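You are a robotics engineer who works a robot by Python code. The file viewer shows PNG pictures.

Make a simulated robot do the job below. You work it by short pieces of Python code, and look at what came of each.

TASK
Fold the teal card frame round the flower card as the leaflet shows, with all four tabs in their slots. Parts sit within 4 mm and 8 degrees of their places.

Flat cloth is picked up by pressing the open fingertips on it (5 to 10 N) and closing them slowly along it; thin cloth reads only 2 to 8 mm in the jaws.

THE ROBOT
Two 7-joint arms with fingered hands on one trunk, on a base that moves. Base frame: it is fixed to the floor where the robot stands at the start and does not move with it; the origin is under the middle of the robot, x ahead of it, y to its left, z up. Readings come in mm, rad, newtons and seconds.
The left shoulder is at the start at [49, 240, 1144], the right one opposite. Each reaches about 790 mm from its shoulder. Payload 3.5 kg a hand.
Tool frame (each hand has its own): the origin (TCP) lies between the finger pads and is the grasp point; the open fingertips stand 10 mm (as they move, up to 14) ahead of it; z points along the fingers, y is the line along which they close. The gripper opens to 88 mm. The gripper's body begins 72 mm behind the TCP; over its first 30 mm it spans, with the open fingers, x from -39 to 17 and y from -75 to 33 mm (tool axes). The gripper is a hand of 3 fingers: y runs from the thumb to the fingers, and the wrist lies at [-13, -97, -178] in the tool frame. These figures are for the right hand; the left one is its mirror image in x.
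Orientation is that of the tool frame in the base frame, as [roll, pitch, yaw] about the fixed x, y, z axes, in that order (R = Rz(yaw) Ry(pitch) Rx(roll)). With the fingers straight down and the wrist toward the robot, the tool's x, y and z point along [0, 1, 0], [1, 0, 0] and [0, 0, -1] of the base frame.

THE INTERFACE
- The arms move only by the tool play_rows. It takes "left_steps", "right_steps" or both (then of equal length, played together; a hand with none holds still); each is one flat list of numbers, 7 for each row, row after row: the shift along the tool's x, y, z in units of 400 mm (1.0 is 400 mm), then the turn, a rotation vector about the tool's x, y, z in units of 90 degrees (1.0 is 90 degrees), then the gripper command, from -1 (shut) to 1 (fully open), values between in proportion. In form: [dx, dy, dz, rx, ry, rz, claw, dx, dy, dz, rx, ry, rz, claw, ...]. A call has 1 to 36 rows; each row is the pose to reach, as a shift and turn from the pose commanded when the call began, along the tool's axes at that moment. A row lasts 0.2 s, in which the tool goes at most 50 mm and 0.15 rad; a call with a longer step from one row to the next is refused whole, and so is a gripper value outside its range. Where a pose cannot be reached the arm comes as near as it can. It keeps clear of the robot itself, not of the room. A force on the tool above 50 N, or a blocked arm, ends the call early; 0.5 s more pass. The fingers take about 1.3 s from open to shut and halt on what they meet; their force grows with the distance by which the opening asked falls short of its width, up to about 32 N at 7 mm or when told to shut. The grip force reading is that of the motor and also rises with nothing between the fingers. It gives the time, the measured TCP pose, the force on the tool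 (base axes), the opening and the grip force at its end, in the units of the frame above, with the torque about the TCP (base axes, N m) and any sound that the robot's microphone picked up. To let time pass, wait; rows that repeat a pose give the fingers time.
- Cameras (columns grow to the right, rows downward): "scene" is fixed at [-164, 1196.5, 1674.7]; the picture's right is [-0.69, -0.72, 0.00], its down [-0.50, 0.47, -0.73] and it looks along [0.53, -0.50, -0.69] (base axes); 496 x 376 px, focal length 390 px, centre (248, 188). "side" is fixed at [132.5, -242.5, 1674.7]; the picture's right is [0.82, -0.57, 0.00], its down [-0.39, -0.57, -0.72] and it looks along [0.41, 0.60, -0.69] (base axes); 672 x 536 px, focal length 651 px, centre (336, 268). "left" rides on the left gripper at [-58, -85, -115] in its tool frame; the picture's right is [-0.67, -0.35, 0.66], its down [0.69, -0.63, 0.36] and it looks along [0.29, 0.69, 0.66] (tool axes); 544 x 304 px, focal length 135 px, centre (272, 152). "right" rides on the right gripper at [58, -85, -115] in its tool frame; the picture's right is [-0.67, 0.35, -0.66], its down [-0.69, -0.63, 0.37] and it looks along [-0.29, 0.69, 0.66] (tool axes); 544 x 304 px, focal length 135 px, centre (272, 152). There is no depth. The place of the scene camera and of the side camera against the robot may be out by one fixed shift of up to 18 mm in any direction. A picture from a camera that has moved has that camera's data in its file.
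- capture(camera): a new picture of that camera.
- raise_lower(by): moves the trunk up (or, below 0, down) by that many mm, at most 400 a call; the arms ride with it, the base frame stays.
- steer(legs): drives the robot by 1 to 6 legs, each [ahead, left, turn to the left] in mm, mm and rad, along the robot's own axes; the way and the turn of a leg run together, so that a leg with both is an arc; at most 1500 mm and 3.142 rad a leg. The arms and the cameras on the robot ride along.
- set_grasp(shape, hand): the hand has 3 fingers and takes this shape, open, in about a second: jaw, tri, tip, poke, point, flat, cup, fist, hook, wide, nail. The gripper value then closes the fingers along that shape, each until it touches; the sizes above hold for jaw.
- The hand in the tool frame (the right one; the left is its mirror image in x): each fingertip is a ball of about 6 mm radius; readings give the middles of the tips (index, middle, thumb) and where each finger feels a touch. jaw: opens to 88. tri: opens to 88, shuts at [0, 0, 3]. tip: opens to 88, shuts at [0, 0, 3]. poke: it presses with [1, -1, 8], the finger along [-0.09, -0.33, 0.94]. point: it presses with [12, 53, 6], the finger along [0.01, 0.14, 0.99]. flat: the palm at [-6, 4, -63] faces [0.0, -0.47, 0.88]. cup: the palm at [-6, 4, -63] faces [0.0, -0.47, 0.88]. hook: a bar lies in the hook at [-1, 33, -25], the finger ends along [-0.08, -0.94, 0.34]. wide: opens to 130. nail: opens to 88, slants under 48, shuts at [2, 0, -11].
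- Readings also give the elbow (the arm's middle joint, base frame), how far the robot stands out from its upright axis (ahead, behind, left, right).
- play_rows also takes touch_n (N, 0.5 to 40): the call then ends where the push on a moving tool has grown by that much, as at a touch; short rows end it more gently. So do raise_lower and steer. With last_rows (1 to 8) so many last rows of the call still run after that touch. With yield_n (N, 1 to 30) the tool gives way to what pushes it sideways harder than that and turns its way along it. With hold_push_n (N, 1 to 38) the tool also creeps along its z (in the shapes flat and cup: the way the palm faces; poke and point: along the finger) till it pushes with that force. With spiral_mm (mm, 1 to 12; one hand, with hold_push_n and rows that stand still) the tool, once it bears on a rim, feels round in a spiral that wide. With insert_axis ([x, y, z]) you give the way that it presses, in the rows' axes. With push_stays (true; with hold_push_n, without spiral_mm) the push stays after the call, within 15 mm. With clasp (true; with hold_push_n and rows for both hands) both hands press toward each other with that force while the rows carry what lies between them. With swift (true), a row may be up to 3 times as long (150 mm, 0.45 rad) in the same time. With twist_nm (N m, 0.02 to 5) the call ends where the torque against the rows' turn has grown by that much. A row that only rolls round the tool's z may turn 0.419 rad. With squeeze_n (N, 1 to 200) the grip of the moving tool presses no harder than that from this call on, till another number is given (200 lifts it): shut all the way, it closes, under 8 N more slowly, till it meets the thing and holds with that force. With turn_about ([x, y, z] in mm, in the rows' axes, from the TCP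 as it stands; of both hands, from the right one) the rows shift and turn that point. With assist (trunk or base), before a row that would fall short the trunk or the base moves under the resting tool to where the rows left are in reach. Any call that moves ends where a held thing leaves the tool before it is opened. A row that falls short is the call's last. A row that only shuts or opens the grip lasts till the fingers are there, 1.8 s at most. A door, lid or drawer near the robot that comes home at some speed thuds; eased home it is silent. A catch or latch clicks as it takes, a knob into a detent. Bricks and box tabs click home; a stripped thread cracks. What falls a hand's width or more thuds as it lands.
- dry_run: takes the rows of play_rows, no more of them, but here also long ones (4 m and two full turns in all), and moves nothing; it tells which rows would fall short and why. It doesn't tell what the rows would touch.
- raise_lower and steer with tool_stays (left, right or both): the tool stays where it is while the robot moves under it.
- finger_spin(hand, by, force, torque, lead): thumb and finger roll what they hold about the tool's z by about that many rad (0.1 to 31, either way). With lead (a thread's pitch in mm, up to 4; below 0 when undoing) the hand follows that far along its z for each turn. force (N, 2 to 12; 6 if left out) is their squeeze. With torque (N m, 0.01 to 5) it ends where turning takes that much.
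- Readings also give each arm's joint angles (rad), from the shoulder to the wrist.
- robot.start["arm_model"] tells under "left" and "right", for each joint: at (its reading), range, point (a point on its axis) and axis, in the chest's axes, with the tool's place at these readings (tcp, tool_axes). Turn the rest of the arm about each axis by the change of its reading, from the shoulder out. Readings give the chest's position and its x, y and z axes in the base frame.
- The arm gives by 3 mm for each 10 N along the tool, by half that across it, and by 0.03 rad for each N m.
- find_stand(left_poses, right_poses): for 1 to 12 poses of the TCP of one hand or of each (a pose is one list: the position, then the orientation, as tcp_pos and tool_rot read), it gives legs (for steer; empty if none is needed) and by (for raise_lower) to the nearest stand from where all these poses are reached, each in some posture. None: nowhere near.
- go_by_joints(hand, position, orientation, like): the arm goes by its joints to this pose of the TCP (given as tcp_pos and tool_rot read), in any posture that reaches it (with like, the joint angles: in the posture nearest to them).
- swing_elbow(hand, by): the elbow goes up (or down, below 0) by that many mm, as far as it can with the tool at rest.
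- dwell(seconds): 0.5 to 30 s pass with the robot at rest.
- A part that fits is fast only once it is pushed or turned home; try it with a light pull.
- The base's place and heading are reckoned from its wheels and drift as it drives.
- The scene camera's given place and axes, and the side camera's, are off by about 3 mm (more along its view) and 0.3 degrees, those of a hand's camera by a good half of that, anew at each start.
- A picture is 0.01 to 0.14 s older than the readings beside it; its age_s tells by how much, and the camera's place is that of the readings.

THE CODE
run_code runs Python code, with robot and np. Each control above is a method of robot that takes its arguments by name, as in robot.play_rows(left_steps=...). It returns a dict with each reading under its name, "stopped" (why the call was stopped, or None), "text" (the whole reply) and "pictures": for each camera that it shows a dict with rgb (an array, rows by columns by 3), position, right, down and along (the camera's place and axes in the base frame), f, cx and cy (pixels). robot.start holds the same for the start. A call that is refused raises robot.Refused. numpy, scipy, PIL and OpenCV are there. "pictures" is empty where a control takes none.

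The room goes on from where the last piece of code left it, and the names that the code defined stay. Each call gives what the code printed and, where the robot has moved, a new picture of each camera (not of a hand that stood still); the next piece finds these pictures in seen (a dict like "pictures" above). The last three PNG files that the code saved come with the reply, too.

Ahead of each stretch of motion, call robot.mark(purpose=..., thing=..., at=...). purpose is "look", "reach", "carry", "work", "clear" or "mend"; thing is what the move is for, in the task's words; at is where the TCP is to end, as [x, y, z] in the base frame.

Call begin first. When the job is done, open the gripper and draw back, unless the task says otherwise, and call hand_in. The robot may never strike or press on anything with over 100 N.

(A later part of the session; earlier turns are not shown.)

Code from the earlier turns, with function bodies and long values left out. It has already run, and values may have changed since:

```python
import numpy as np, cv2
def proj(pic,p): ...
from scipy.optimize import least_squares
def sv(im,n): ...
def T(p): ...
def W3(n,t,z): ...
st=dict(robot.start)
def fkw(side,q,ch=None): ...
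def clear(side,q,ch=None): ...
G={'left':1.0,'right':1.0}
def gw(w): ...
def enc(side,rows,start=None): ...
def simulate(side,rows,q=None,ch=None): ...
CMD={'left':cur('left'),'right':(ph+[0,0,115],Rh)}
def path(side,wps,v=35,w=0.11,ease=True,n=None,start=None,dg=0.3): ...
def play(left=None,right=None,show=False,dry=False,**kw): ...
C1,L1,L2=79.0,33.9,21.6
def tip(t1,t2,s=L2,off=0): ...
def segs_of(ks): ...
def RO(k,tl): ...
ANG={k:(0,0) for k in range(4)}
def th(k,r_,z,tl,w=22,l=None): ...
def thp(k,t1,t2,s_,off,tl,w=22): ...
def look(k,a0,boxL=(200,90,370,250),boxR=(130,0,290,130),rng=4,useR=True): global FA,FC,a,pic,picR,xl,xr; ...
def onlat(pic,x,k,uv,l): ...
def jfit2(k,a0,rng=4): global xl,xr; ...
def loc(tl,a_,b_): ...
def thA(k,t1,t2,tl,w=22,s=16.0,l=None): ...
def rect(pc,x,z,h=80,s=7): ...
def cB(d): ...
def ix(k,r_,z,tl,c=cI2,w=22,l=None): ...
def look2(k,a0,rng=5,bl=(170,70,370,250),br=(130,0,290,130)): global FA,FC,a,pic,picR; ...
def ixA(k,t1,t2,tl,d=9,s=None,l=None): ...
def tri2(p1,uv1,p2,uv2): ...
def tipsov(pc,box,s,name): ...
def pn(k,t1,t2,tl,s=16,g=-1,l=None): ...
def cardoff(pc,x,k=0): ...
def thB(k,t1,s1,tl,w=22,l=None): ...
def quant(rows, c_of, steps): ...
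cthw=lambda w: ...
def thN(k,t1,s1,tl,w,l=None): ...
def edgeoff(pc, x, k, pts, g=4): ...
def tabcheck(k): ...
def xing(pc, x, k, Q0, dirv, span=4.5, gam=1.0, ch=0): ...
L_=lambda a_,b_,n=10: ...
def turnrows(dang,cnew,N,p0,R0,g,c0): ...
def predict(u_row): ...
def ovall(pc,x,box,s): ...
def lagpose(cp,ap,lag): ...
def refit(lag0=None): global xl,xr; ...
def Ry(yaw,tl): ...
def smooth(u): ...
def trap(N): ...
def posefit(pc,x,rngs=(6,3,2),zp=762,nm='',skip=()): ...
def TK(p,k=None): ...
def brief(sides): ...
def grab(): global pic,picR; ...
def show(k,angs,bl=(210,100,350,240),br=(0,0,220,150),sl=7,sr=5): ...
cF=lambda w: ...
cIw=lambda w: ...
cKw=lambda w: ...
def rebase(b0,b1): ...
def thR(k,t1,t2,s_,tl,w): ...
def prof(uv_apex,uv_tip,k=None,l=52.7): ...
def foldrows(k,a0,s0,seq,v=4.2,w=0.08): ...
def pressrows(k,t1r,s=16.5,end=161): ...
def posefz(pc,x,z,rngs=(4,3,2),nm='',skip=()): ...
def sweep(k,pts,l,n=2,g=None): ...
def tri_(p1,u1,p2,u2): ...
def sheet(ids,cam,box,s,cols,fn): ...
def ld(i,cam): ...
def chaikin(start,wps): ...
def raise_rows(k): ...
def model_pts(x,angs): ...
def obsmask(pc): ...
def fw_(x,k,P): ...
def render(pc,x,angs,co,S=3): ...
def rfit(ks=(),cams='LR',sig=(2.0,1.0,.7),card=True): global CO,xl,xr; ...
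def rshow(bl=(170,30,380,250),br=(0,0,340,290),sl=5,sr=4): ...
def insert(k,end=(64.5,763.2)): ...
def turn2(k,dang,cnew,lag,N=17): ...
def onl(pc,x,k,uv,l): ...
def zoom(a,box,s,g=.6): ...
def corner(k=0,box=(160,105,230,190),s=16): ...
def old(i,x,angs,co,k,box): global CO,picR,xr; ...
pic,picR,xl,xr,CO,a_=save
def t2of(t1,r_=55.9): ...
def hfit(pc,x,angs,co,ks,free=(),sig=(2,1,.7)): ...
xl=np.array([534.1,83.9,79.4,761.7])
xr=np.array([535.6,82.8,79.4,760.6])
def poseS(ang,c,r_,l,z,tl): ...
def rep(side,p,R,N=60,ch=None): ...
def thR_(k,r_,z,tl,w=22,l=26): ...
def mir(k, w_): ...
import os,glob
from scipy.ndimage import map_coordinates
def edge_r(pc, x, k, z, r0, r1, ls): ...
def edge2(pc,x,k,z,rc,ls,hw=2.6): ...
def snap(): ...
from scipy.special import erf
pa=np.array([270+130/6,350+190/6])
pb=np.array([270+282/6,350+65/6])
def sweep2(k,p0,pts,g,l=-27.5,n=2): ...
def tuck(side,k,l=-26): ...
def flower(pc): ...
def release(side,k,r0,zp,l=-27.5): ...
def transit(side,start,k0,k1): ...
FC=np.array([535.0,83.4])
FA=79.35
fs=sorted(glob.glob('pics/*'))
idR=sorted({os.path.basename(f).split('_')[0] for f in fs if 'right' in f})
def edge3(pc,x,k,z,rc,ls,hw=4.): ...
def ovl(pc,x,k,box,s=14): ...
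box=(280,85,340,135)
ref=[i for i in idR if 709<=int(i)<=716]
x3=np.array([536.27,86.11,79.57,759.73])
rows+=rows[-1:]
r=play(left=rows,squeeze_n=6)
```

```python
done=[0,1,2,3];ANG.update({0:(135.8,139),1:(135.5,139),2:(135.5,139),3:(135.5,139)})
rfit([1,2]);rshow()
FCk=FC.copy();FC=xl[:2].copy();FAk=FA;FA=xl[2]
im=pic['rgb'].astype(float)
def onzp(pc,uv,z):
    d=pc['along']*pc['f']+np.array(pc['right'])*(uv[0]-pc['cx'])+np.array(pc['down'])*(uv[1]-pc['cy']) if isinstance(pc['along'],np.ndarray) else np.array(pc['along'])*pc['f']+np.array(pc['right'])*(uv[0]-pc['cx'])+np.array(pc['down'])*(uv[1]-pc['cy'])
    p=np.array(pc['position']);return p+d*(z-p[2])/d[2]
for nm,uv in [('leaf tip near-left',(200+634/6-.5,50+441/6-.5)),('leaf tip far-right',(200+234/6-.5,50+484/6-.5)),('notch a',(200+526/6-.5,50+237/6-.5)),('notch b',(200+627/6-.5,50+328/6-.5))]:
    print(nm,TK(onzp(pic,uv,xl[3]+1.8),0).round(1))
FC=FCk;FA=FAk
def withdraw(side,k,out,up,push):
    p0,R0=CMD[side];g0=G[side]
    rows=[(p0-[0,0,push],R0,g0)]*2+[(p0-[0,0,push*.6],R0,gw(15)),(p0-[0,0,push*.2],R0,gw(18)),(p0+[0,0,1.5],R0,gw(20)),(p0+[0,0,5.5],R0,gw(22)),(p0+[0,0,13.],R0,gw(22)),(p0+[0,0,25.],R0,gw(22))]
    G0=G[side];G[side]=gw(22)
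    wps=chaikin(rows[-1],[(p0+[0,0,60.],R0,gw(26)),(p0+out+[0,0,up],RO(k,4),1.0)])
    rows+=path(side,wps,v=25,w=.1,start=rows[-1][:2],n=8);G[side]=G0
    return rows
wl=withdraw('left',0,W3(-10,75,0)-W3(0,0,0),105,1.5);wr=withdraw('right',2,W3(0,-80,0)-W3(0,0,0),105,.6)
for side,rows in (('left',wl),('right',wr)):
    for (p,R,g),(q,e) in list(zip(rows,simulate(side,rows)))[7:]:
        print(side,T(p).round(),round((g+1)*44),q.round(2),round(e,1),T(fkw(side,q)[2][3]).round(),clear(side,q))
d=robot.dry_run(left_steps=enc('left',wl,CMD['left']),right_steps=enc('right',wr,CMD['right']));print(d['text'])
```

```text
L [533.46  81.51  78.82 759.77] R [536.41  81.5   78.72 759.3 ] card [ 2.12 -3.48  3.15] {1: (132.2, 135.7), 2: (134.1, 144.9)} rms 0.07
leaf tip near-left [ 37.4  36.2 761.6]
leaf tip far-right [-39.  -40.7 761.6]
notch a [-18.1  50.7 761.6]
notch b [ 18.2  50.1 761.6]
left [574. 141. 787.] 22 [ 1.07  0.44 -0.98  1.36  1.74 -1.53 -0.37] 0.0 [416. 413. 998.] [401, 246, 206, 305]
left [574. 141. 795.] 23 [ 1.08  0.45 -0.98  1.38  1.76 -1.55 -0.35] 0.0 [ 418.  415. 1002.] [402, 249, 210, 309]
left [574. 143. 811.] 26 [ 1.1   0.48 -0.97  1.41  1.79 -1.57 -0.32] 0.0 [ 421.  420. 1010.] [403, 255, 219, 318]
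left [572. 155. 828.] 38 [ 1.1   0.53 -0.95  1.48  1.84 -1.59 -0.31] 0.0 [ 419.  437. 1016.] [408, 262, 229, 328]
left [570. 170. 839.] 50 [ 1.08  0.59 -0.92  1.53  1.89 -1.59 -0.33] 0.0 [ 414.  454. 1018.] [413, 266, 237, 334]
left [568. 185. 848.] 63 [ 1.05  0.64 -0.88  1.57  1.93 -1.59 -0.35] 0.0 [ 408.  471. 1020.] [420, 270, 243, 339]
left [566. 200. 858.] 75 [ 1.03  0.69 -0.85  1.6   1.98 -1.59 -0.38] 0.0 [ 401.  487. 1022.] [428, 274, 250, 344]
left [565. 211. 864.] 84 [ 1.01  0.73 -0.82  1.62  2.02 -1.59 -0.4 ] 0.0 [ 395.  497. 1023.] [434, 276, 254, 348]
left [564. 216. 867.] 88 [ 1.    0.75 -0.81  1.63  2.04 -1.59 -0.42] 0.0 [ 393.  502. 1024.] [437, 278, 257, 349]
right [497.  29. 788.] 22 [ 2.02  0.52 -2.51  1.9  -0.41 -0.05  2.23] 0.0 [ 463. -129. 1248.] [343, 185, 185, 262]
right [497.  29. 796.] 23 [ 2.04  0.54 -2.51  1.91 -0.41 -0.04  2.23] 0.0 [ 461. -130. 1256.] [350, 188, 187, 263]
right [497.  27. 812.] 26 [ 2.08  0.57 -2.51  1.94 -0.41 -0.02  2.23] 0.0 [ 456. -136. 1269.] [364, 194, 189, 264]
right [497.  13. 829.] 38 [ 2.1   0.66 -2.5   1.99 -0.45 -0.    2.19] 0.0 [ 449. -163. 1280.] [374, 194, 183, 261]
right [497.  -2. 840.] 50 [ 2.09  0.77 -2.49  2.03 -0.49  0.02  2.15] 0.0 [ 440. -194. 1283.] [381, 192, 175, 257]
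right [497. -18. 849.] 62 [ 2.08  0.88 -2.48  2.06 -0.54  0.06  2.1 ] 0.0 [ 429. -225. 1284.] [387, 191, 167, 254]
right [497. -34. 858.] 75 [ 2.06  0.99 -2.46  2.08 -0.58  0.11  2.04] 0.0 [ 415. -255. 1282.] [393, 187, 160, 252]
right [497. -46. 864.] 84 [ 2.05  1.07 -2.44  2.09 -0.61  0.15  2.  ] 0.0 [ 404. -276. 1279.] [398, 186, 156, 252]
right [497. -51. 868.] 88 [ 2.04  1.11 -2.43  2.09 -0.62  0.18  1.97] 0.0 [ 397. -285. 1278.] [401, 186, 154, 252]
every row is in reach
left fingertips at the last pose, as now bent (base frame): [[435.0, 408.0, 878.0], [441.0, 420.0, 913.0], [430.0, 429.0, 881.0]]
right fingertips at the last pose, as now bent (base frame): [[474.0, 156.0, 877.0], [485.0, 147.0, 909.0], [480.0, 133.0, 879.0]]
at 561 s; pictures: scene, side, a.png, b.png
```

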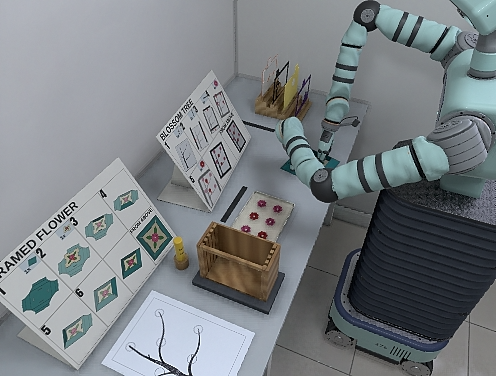

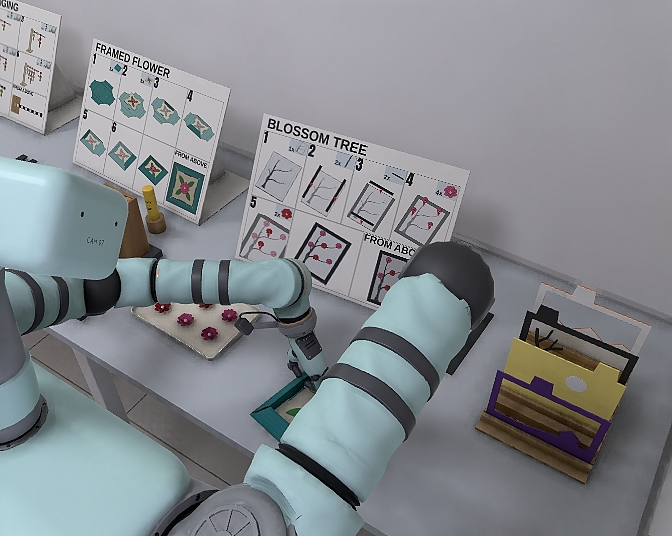

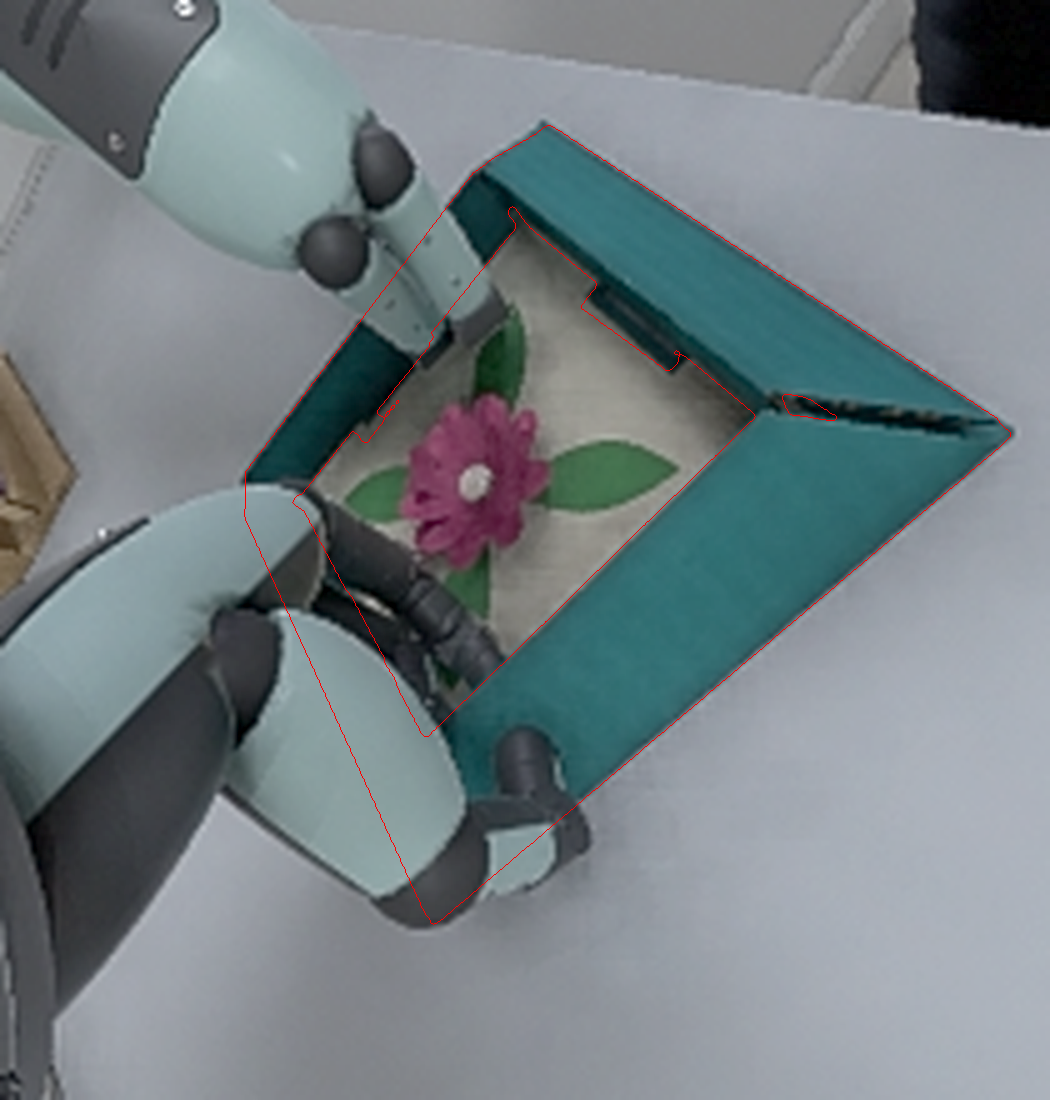

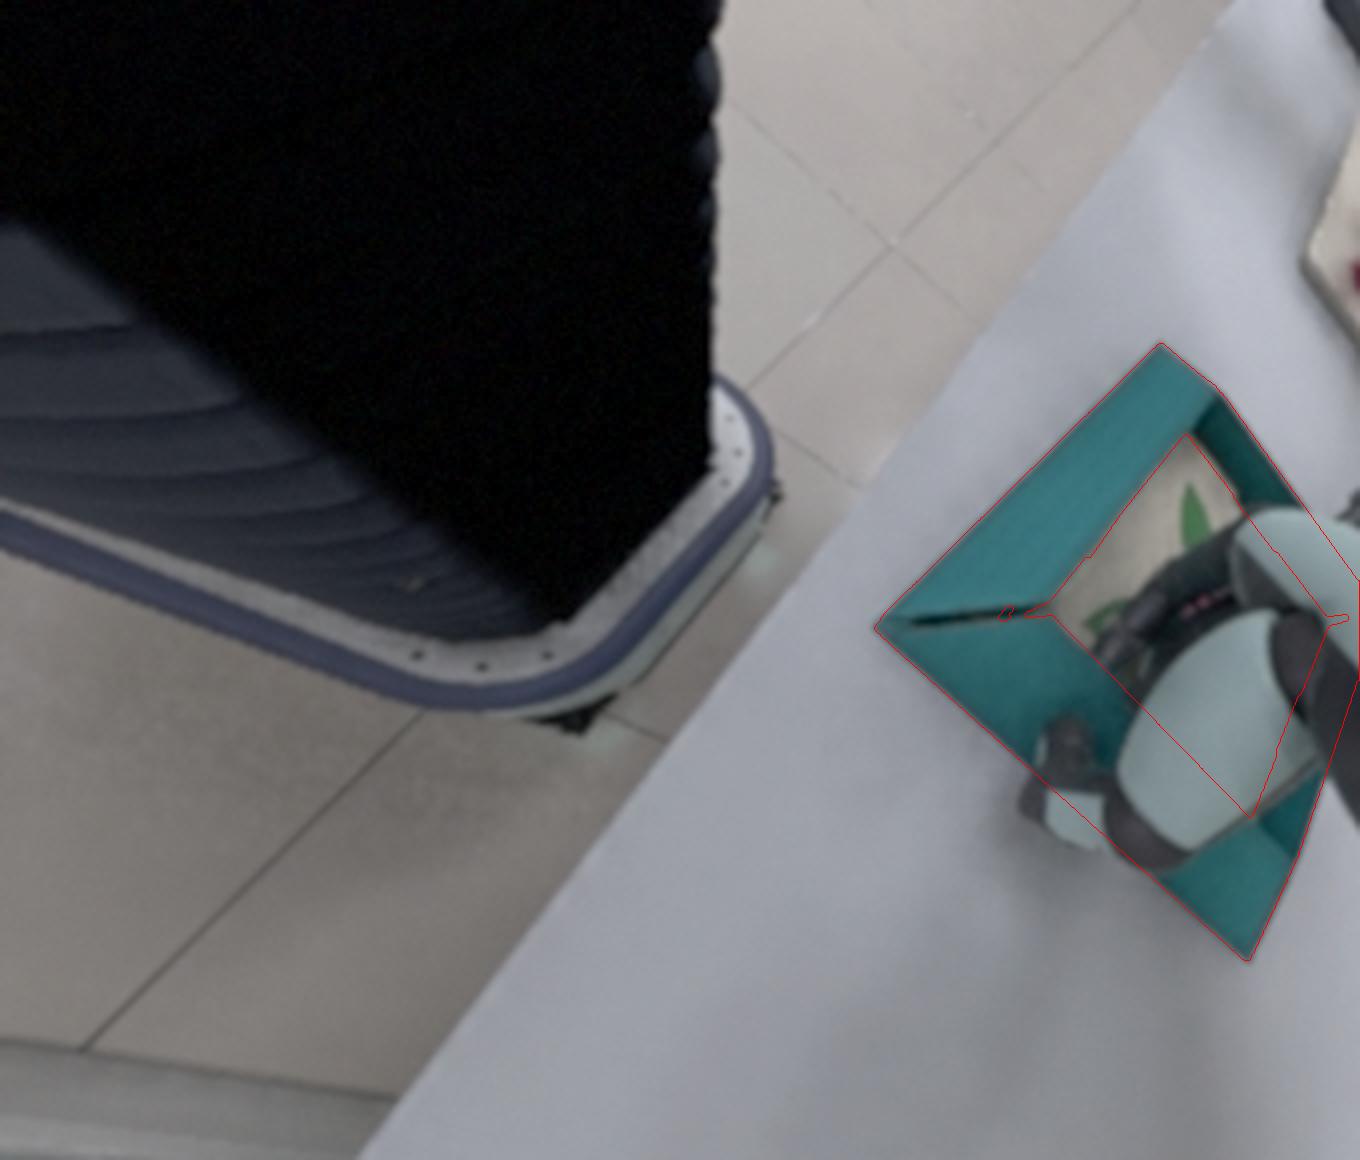

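```python
fs=sorted(glob.glob('pics/*'));idR=sorted({os.path.basename(f).split('_')[0] for f in fs if 'right' in f});print(idR[-12:])
XS={'724':[536.54,83.79,79.59,759.3],'728':[535.37,83.91,79.54,759.3],'729':[535.37,83.91,79.54,759.3],'734':[535.65,83.85,79.29,759.3],'735':[535.65,83.85,79.29,759.3]}
for i in idR[-13:]:
    pc=ld(i,'right');x_=np.array(XS.get(i,xr));ls=np.arange(18,46,2.)
    a=edge3(pc,x_,1,784,55,ls,3.).mean();b=edge3(pc,x_,1,760.2,80,ls,3.).mean()
    print(i,T(pc['position']).round(1),a.round(2),b.round(2),(b-a).round(2))
for t1 in (135.5,134.5):
    a=tip(t1,137,0);P_=fw_(xr,1,[(a[0],30,a[1])]);print(t1,TK(onzp(picR,proj(picR,P_)[0],fw_(xr,1,[(55,30,784)])[0][2]),1).round(2))
sheet(['728','734','738',idR[-1]],'right',(210,60,320,150),4,4,'a.png')
```

```text
['728', '729', '731', '734', '735', '738', '739', '742', '743', '746', '747', '749']
725 [431.6 -15.9 897.5] 54.67 79.54 24.87
728 [430.1 -15.3 896. ] 54.76 79.72 24.96
729 [430.1 -15.3 896. ] 54.71 79.74 25.03
731 [430.1 -15.3 896. ] 55.75 80.75 25.0
734 [430.3 -15.  895.6] 54.83 79.63 24.8
735 [430.3 -15.  895.6] 54.85 79.62 24.77
738 [430.2 -16.6 895.2] 54.97 79.74 24.77
739 [430.2 -16.6 895.2] 54.99 79.72 24.74
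742 [430.1 -16.6 895.2] 54.94 79.69 24.75
743 [430.1 -16.6 895.2] 54.95 79.67 24.72
746 [430.1 -16.6 895.2] 55.01 79.76 24.74
747 [430.1 -16.6 895.2] 55.01 79.78 24.76
749 [430.1 -16.6 895.2] 55.01 79.78 24.77
135.5 [ 53.42  31.02 782.3 ]
134.5 [ 53.72  30.69 782.3 ]
at 561 s; pictures: a.png
```

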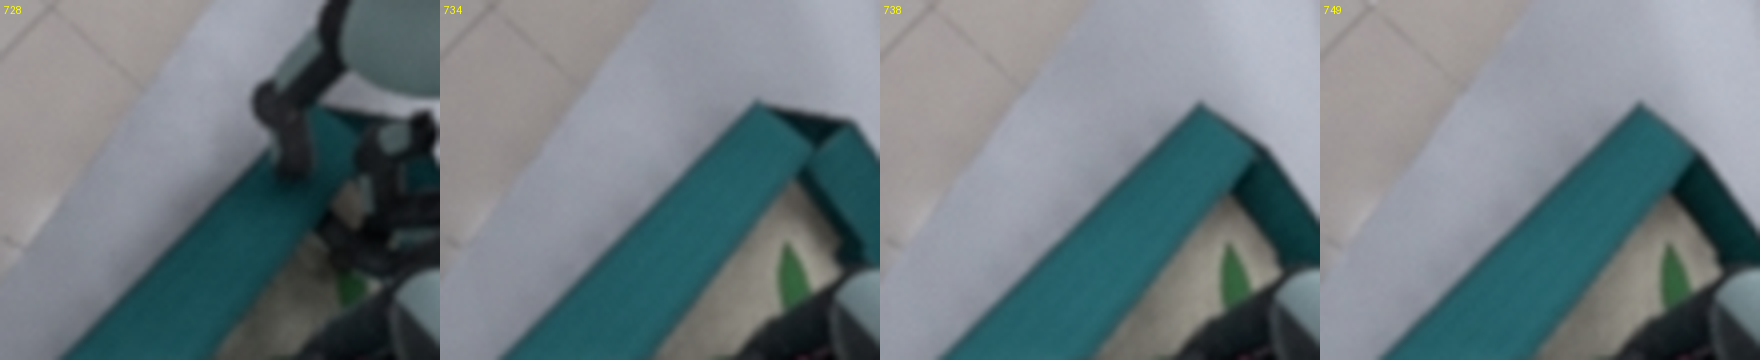

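```python
robot.mark(purpose='clear',thing='teal card frame',at=wl[-1][0].round(1).tolist())
st.pop('heard',None)
r=play(left=wl,right=wr,squeeze_n=6)
print(r.get('heard'),r['stopped'])
grab();S1=robot.capture(camera='side')['pictures']['side'];SC1=robot.capture(camera='scene')['pictures']['scene']
sv(zoom(S1['rgb'],(240,345,400,480),6,.7),'a.png');sv(zoom(SC1['rgb'],(270,130,350,195),11,.7),'b.png')
def around(pc,h,s):
    c=proj(pc,np.array([W3(535,82,768)]))[0].astype(int);return zoom(pc['rgb'],(int(c[0]-h),int(c[1]-h),int(c[0]+h),int(c[1]+h)),s)
sv(np.hstack([around(pic,55,7),around(picR,55,7)]),'c.png')
```

```text
t 564.9 stopped: None {"left joints allow a turn about the tool's z of": [3.84, -2.094], "right joints allow a turn about the tool's z of": [0.175, -4.712]}
left TK [135.9  -3.6 867.3] dev [0.2 0.2 0.3] F [0.3 0.1 0.7] Fm  w 78.0 gf 0.0 elb [ 392.  507. 1021.] q [0.997, 0.747, -0.798, 1.655, 2.028, -1.606, -0.394]
   tips [[0.0, 48.9, 2.0], [7.4, -3.2, -39.2], [0.1, -50.3, 1.2]] -> idx [ 87.3  -3.4 861.8] th [186.2  -3.9 869.8]
right TK [-140.8   12.8  867.8] dev [-1.4  0.6  0.2] F [ 0.3 -0.1  0.5] Fm  w 78.9 gf 0.0 elb [ 397. -281. 1284.] q [2.065, 1.107, -2.459, 2.108, -0.574, 0.155, 1.932]
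   tips [[0.3, 47.1, 2.7], [-7.0, -3.0, -40.2], [0.3, -48.6, 0.8]] -> idx [-94.   13.1 861.5] th [-189.3   13.1  870.7]
None None
at 565 s; pictures: scene, right, left, side, a.png, b.png, c.png
```

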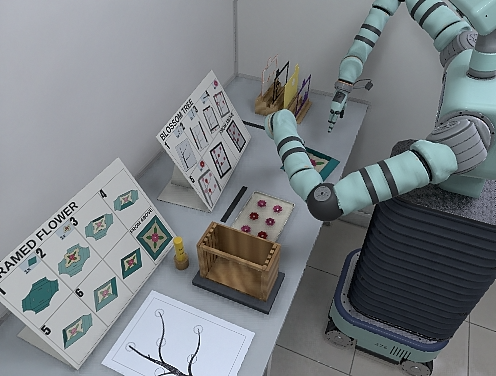

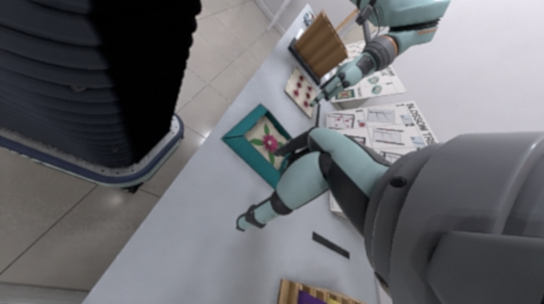

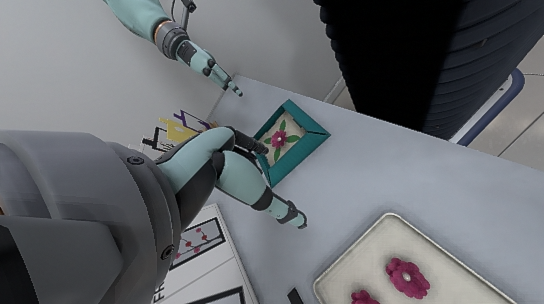

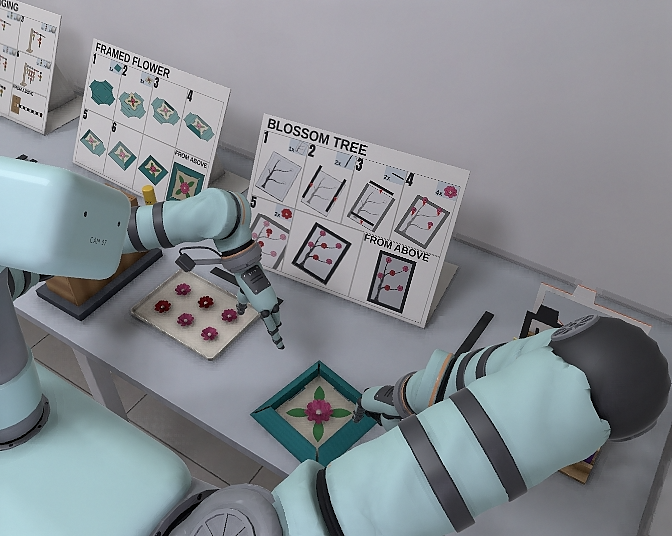

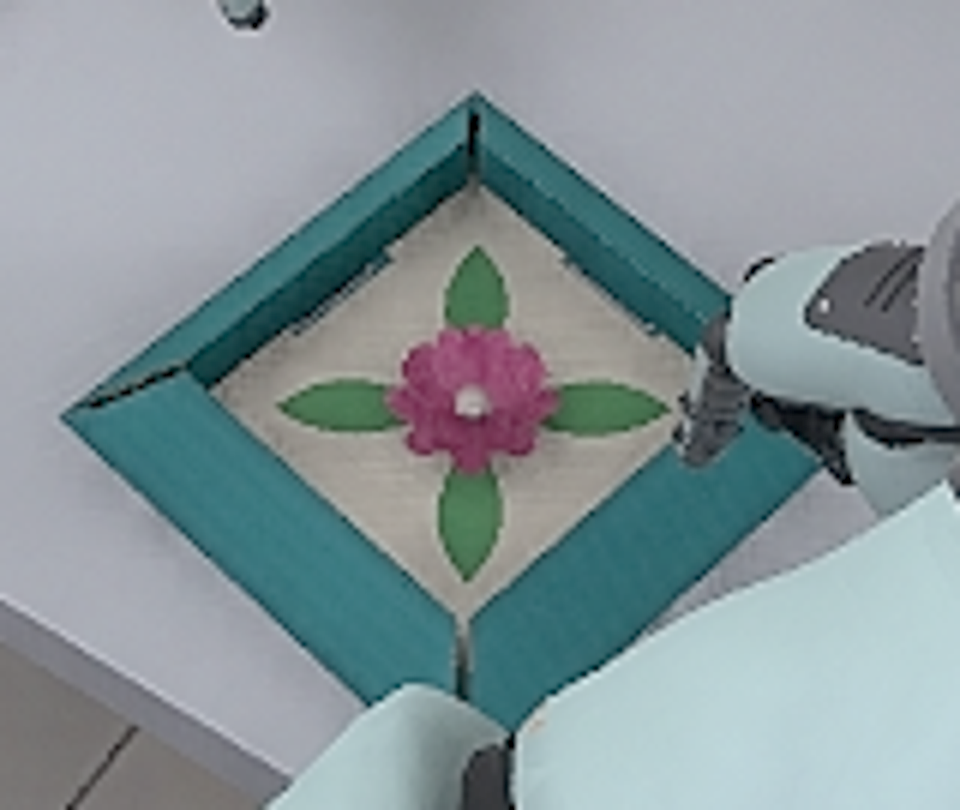

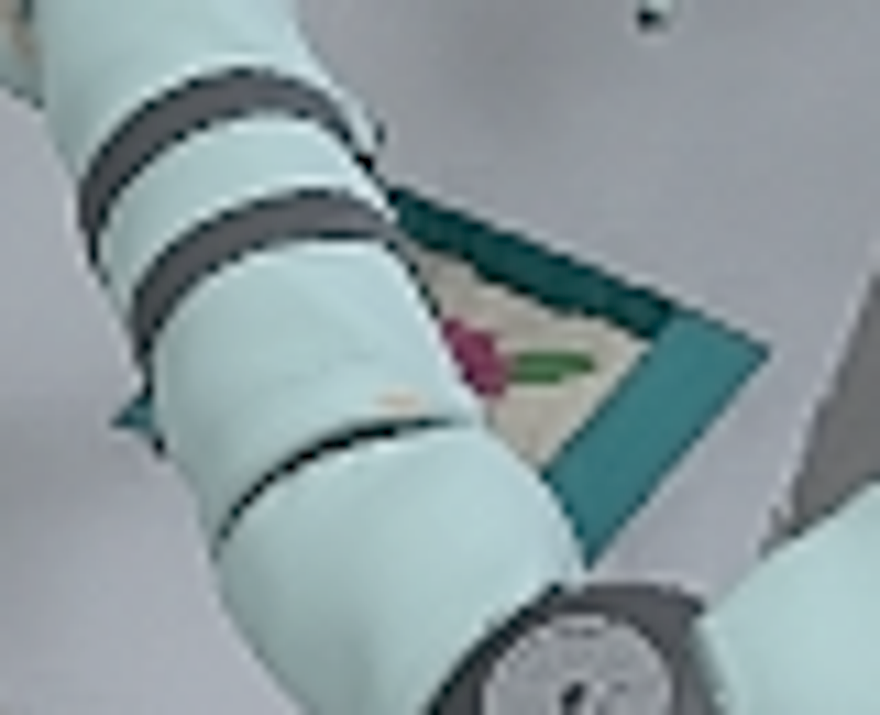

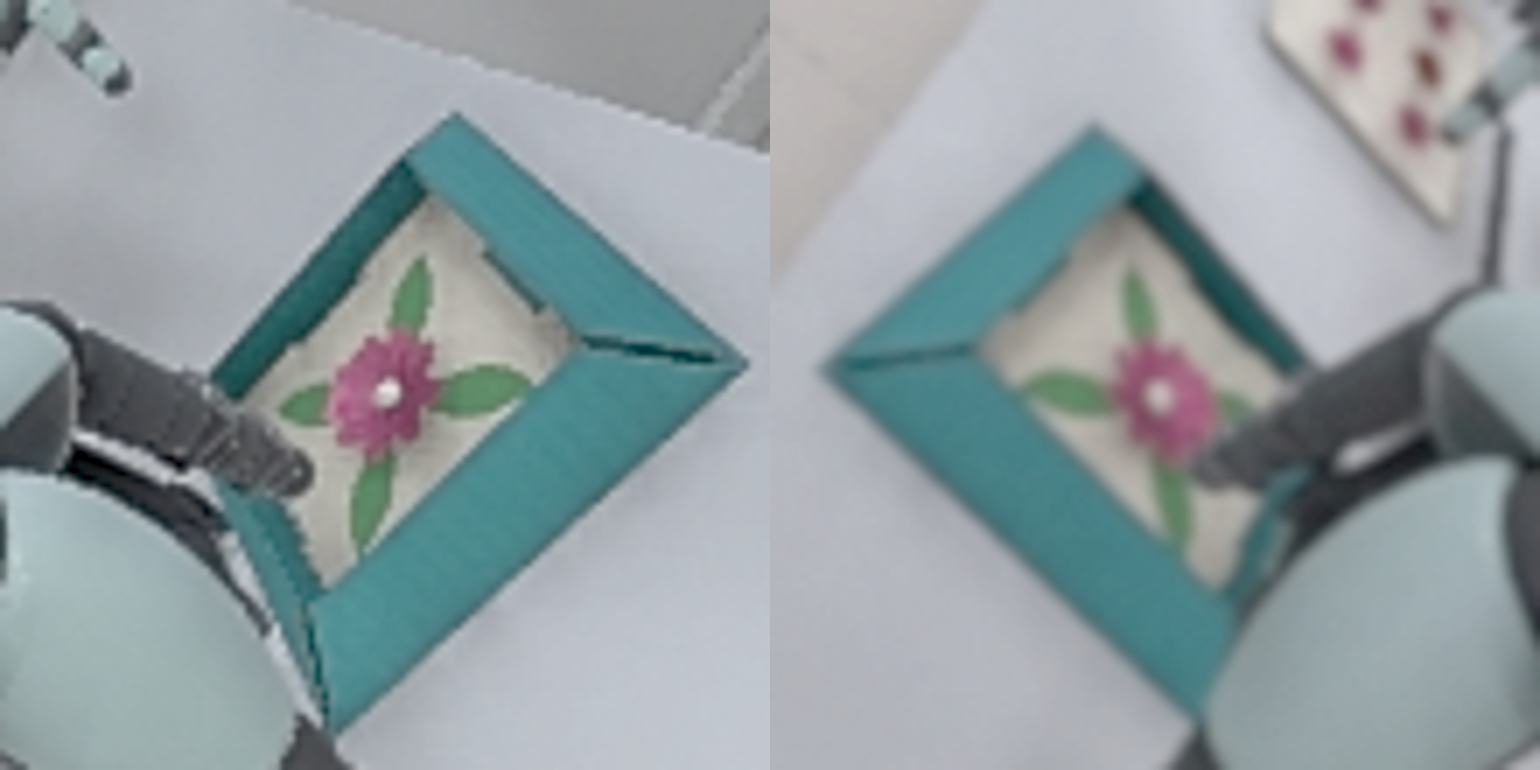

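```python
def ridge(im,pa,pb,srng,x0):
    im=im.astype(float);u_=(pb-pa)/np.linalg.norm(pb-pa);n_=np.array([-u_[1],u_[0]])
    if n_[1]<0:n_=-n_
    yy,xx_=np.mgrid[345:420,255:380];d=np.stack([xx_-pa[0],yy-pa[1]],-1);s_=d@u_;t_=d@n_
    m=(s_>srng[0])&(s_<srng[1])&(t_>-5)&(t_<17)
    t1=t_[m];g=im[345:420,255:380,1][m];rr=im[345:420,255:380,0][m]
    def mod(x):
        B=np.stack([np.ones_like(t1)]+[erf((t1-x[j])/x[3]) for j in range(3)],1)
        return np.r_[B@np.linalg.lstsq(B,g,rcond=None)[0]-g,B@np.linalg.lstsq(B,rr,rcond=None)[0]-rr]
    o=least_squares(mod,x0);return (o.x[1]-o.x[0]).round(2),(o.x[2]-o.x[0]).round(2),o.x[0].round(2)
print('flap0 now',ridge(S1['rgb'],pa,pb,(7,23),[0,5.8,12,.5]))
pa3=np.array([240+474/6-.5,345+92/6-.5]);pb3=np.array([240+728/6-.5,345+298/6-.5])
print('flap3 now',ridge(S1['rgb'],pa3,pb3,(11,20),[0,5.5,12,.5]))
for i in ['613','619','624','628','632','636']: print(i,ridge(ld(i,'side')['rgb'],pa3,pb3,(11,18),[0,5.5,12,.5]))
# frame corners and leaf tips in the side picture
def sp(x,y,z): return T(onzp(S1,(240+x/6-.5,345+y/6-.5),z))[:2]
tips=np.array([sp(478,244,762.6),sp(672,409,762.6),sp(467,583,762.6),sp(276,407,762.6)])
cA,cB=sp(474,91,760.5),sp(61,416,760.5);e=cB-cA;nrm=np.array([e[1],-e[0]]);nrm*=np.sign(nrm@(tips.mean(0)-cA));cen=(cA+cB)/2+nrm/2
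print('side',np.linalg.norm(e).round(1),'card-frame',(tips.mean(0)-cen).round(1),'rot',(np.degrees(np.arctan2(*(tips[3]-tips[0])[::-1])-np.arctan2(*e[::-1]))).round(1))
```

```text
flap0 now (np.float64(5.72), np.float64(11.76), np.float64(-0.4))
flap3 now (np.float64(6.22), np.float64(11.67), np.float64(-0.47))
613 (np.float64(6.03), np.float64(11.77), np.float64(1.19))
619 (np.float64(6.02), np.float64(11.74), np.float64(1.25))
624 (np.float64(6.05), np.float64(11.71), np.float64(0.47))
628 (np.float64(6.1), np.float64(11.73), np.float64(0.48))
632 (np.float64(6.23), np.float64(11.72), np.float64(0.63))
636 (np.float64(6.16), np.float64(11.75), np.float64(0.63))
side 158.1 card-frame [ 1.2 -0.8] rot -0.3
at 565 s; pictures: none, as the robot has not moved
```

Request:
hand_in()

```text
Handed in.
```

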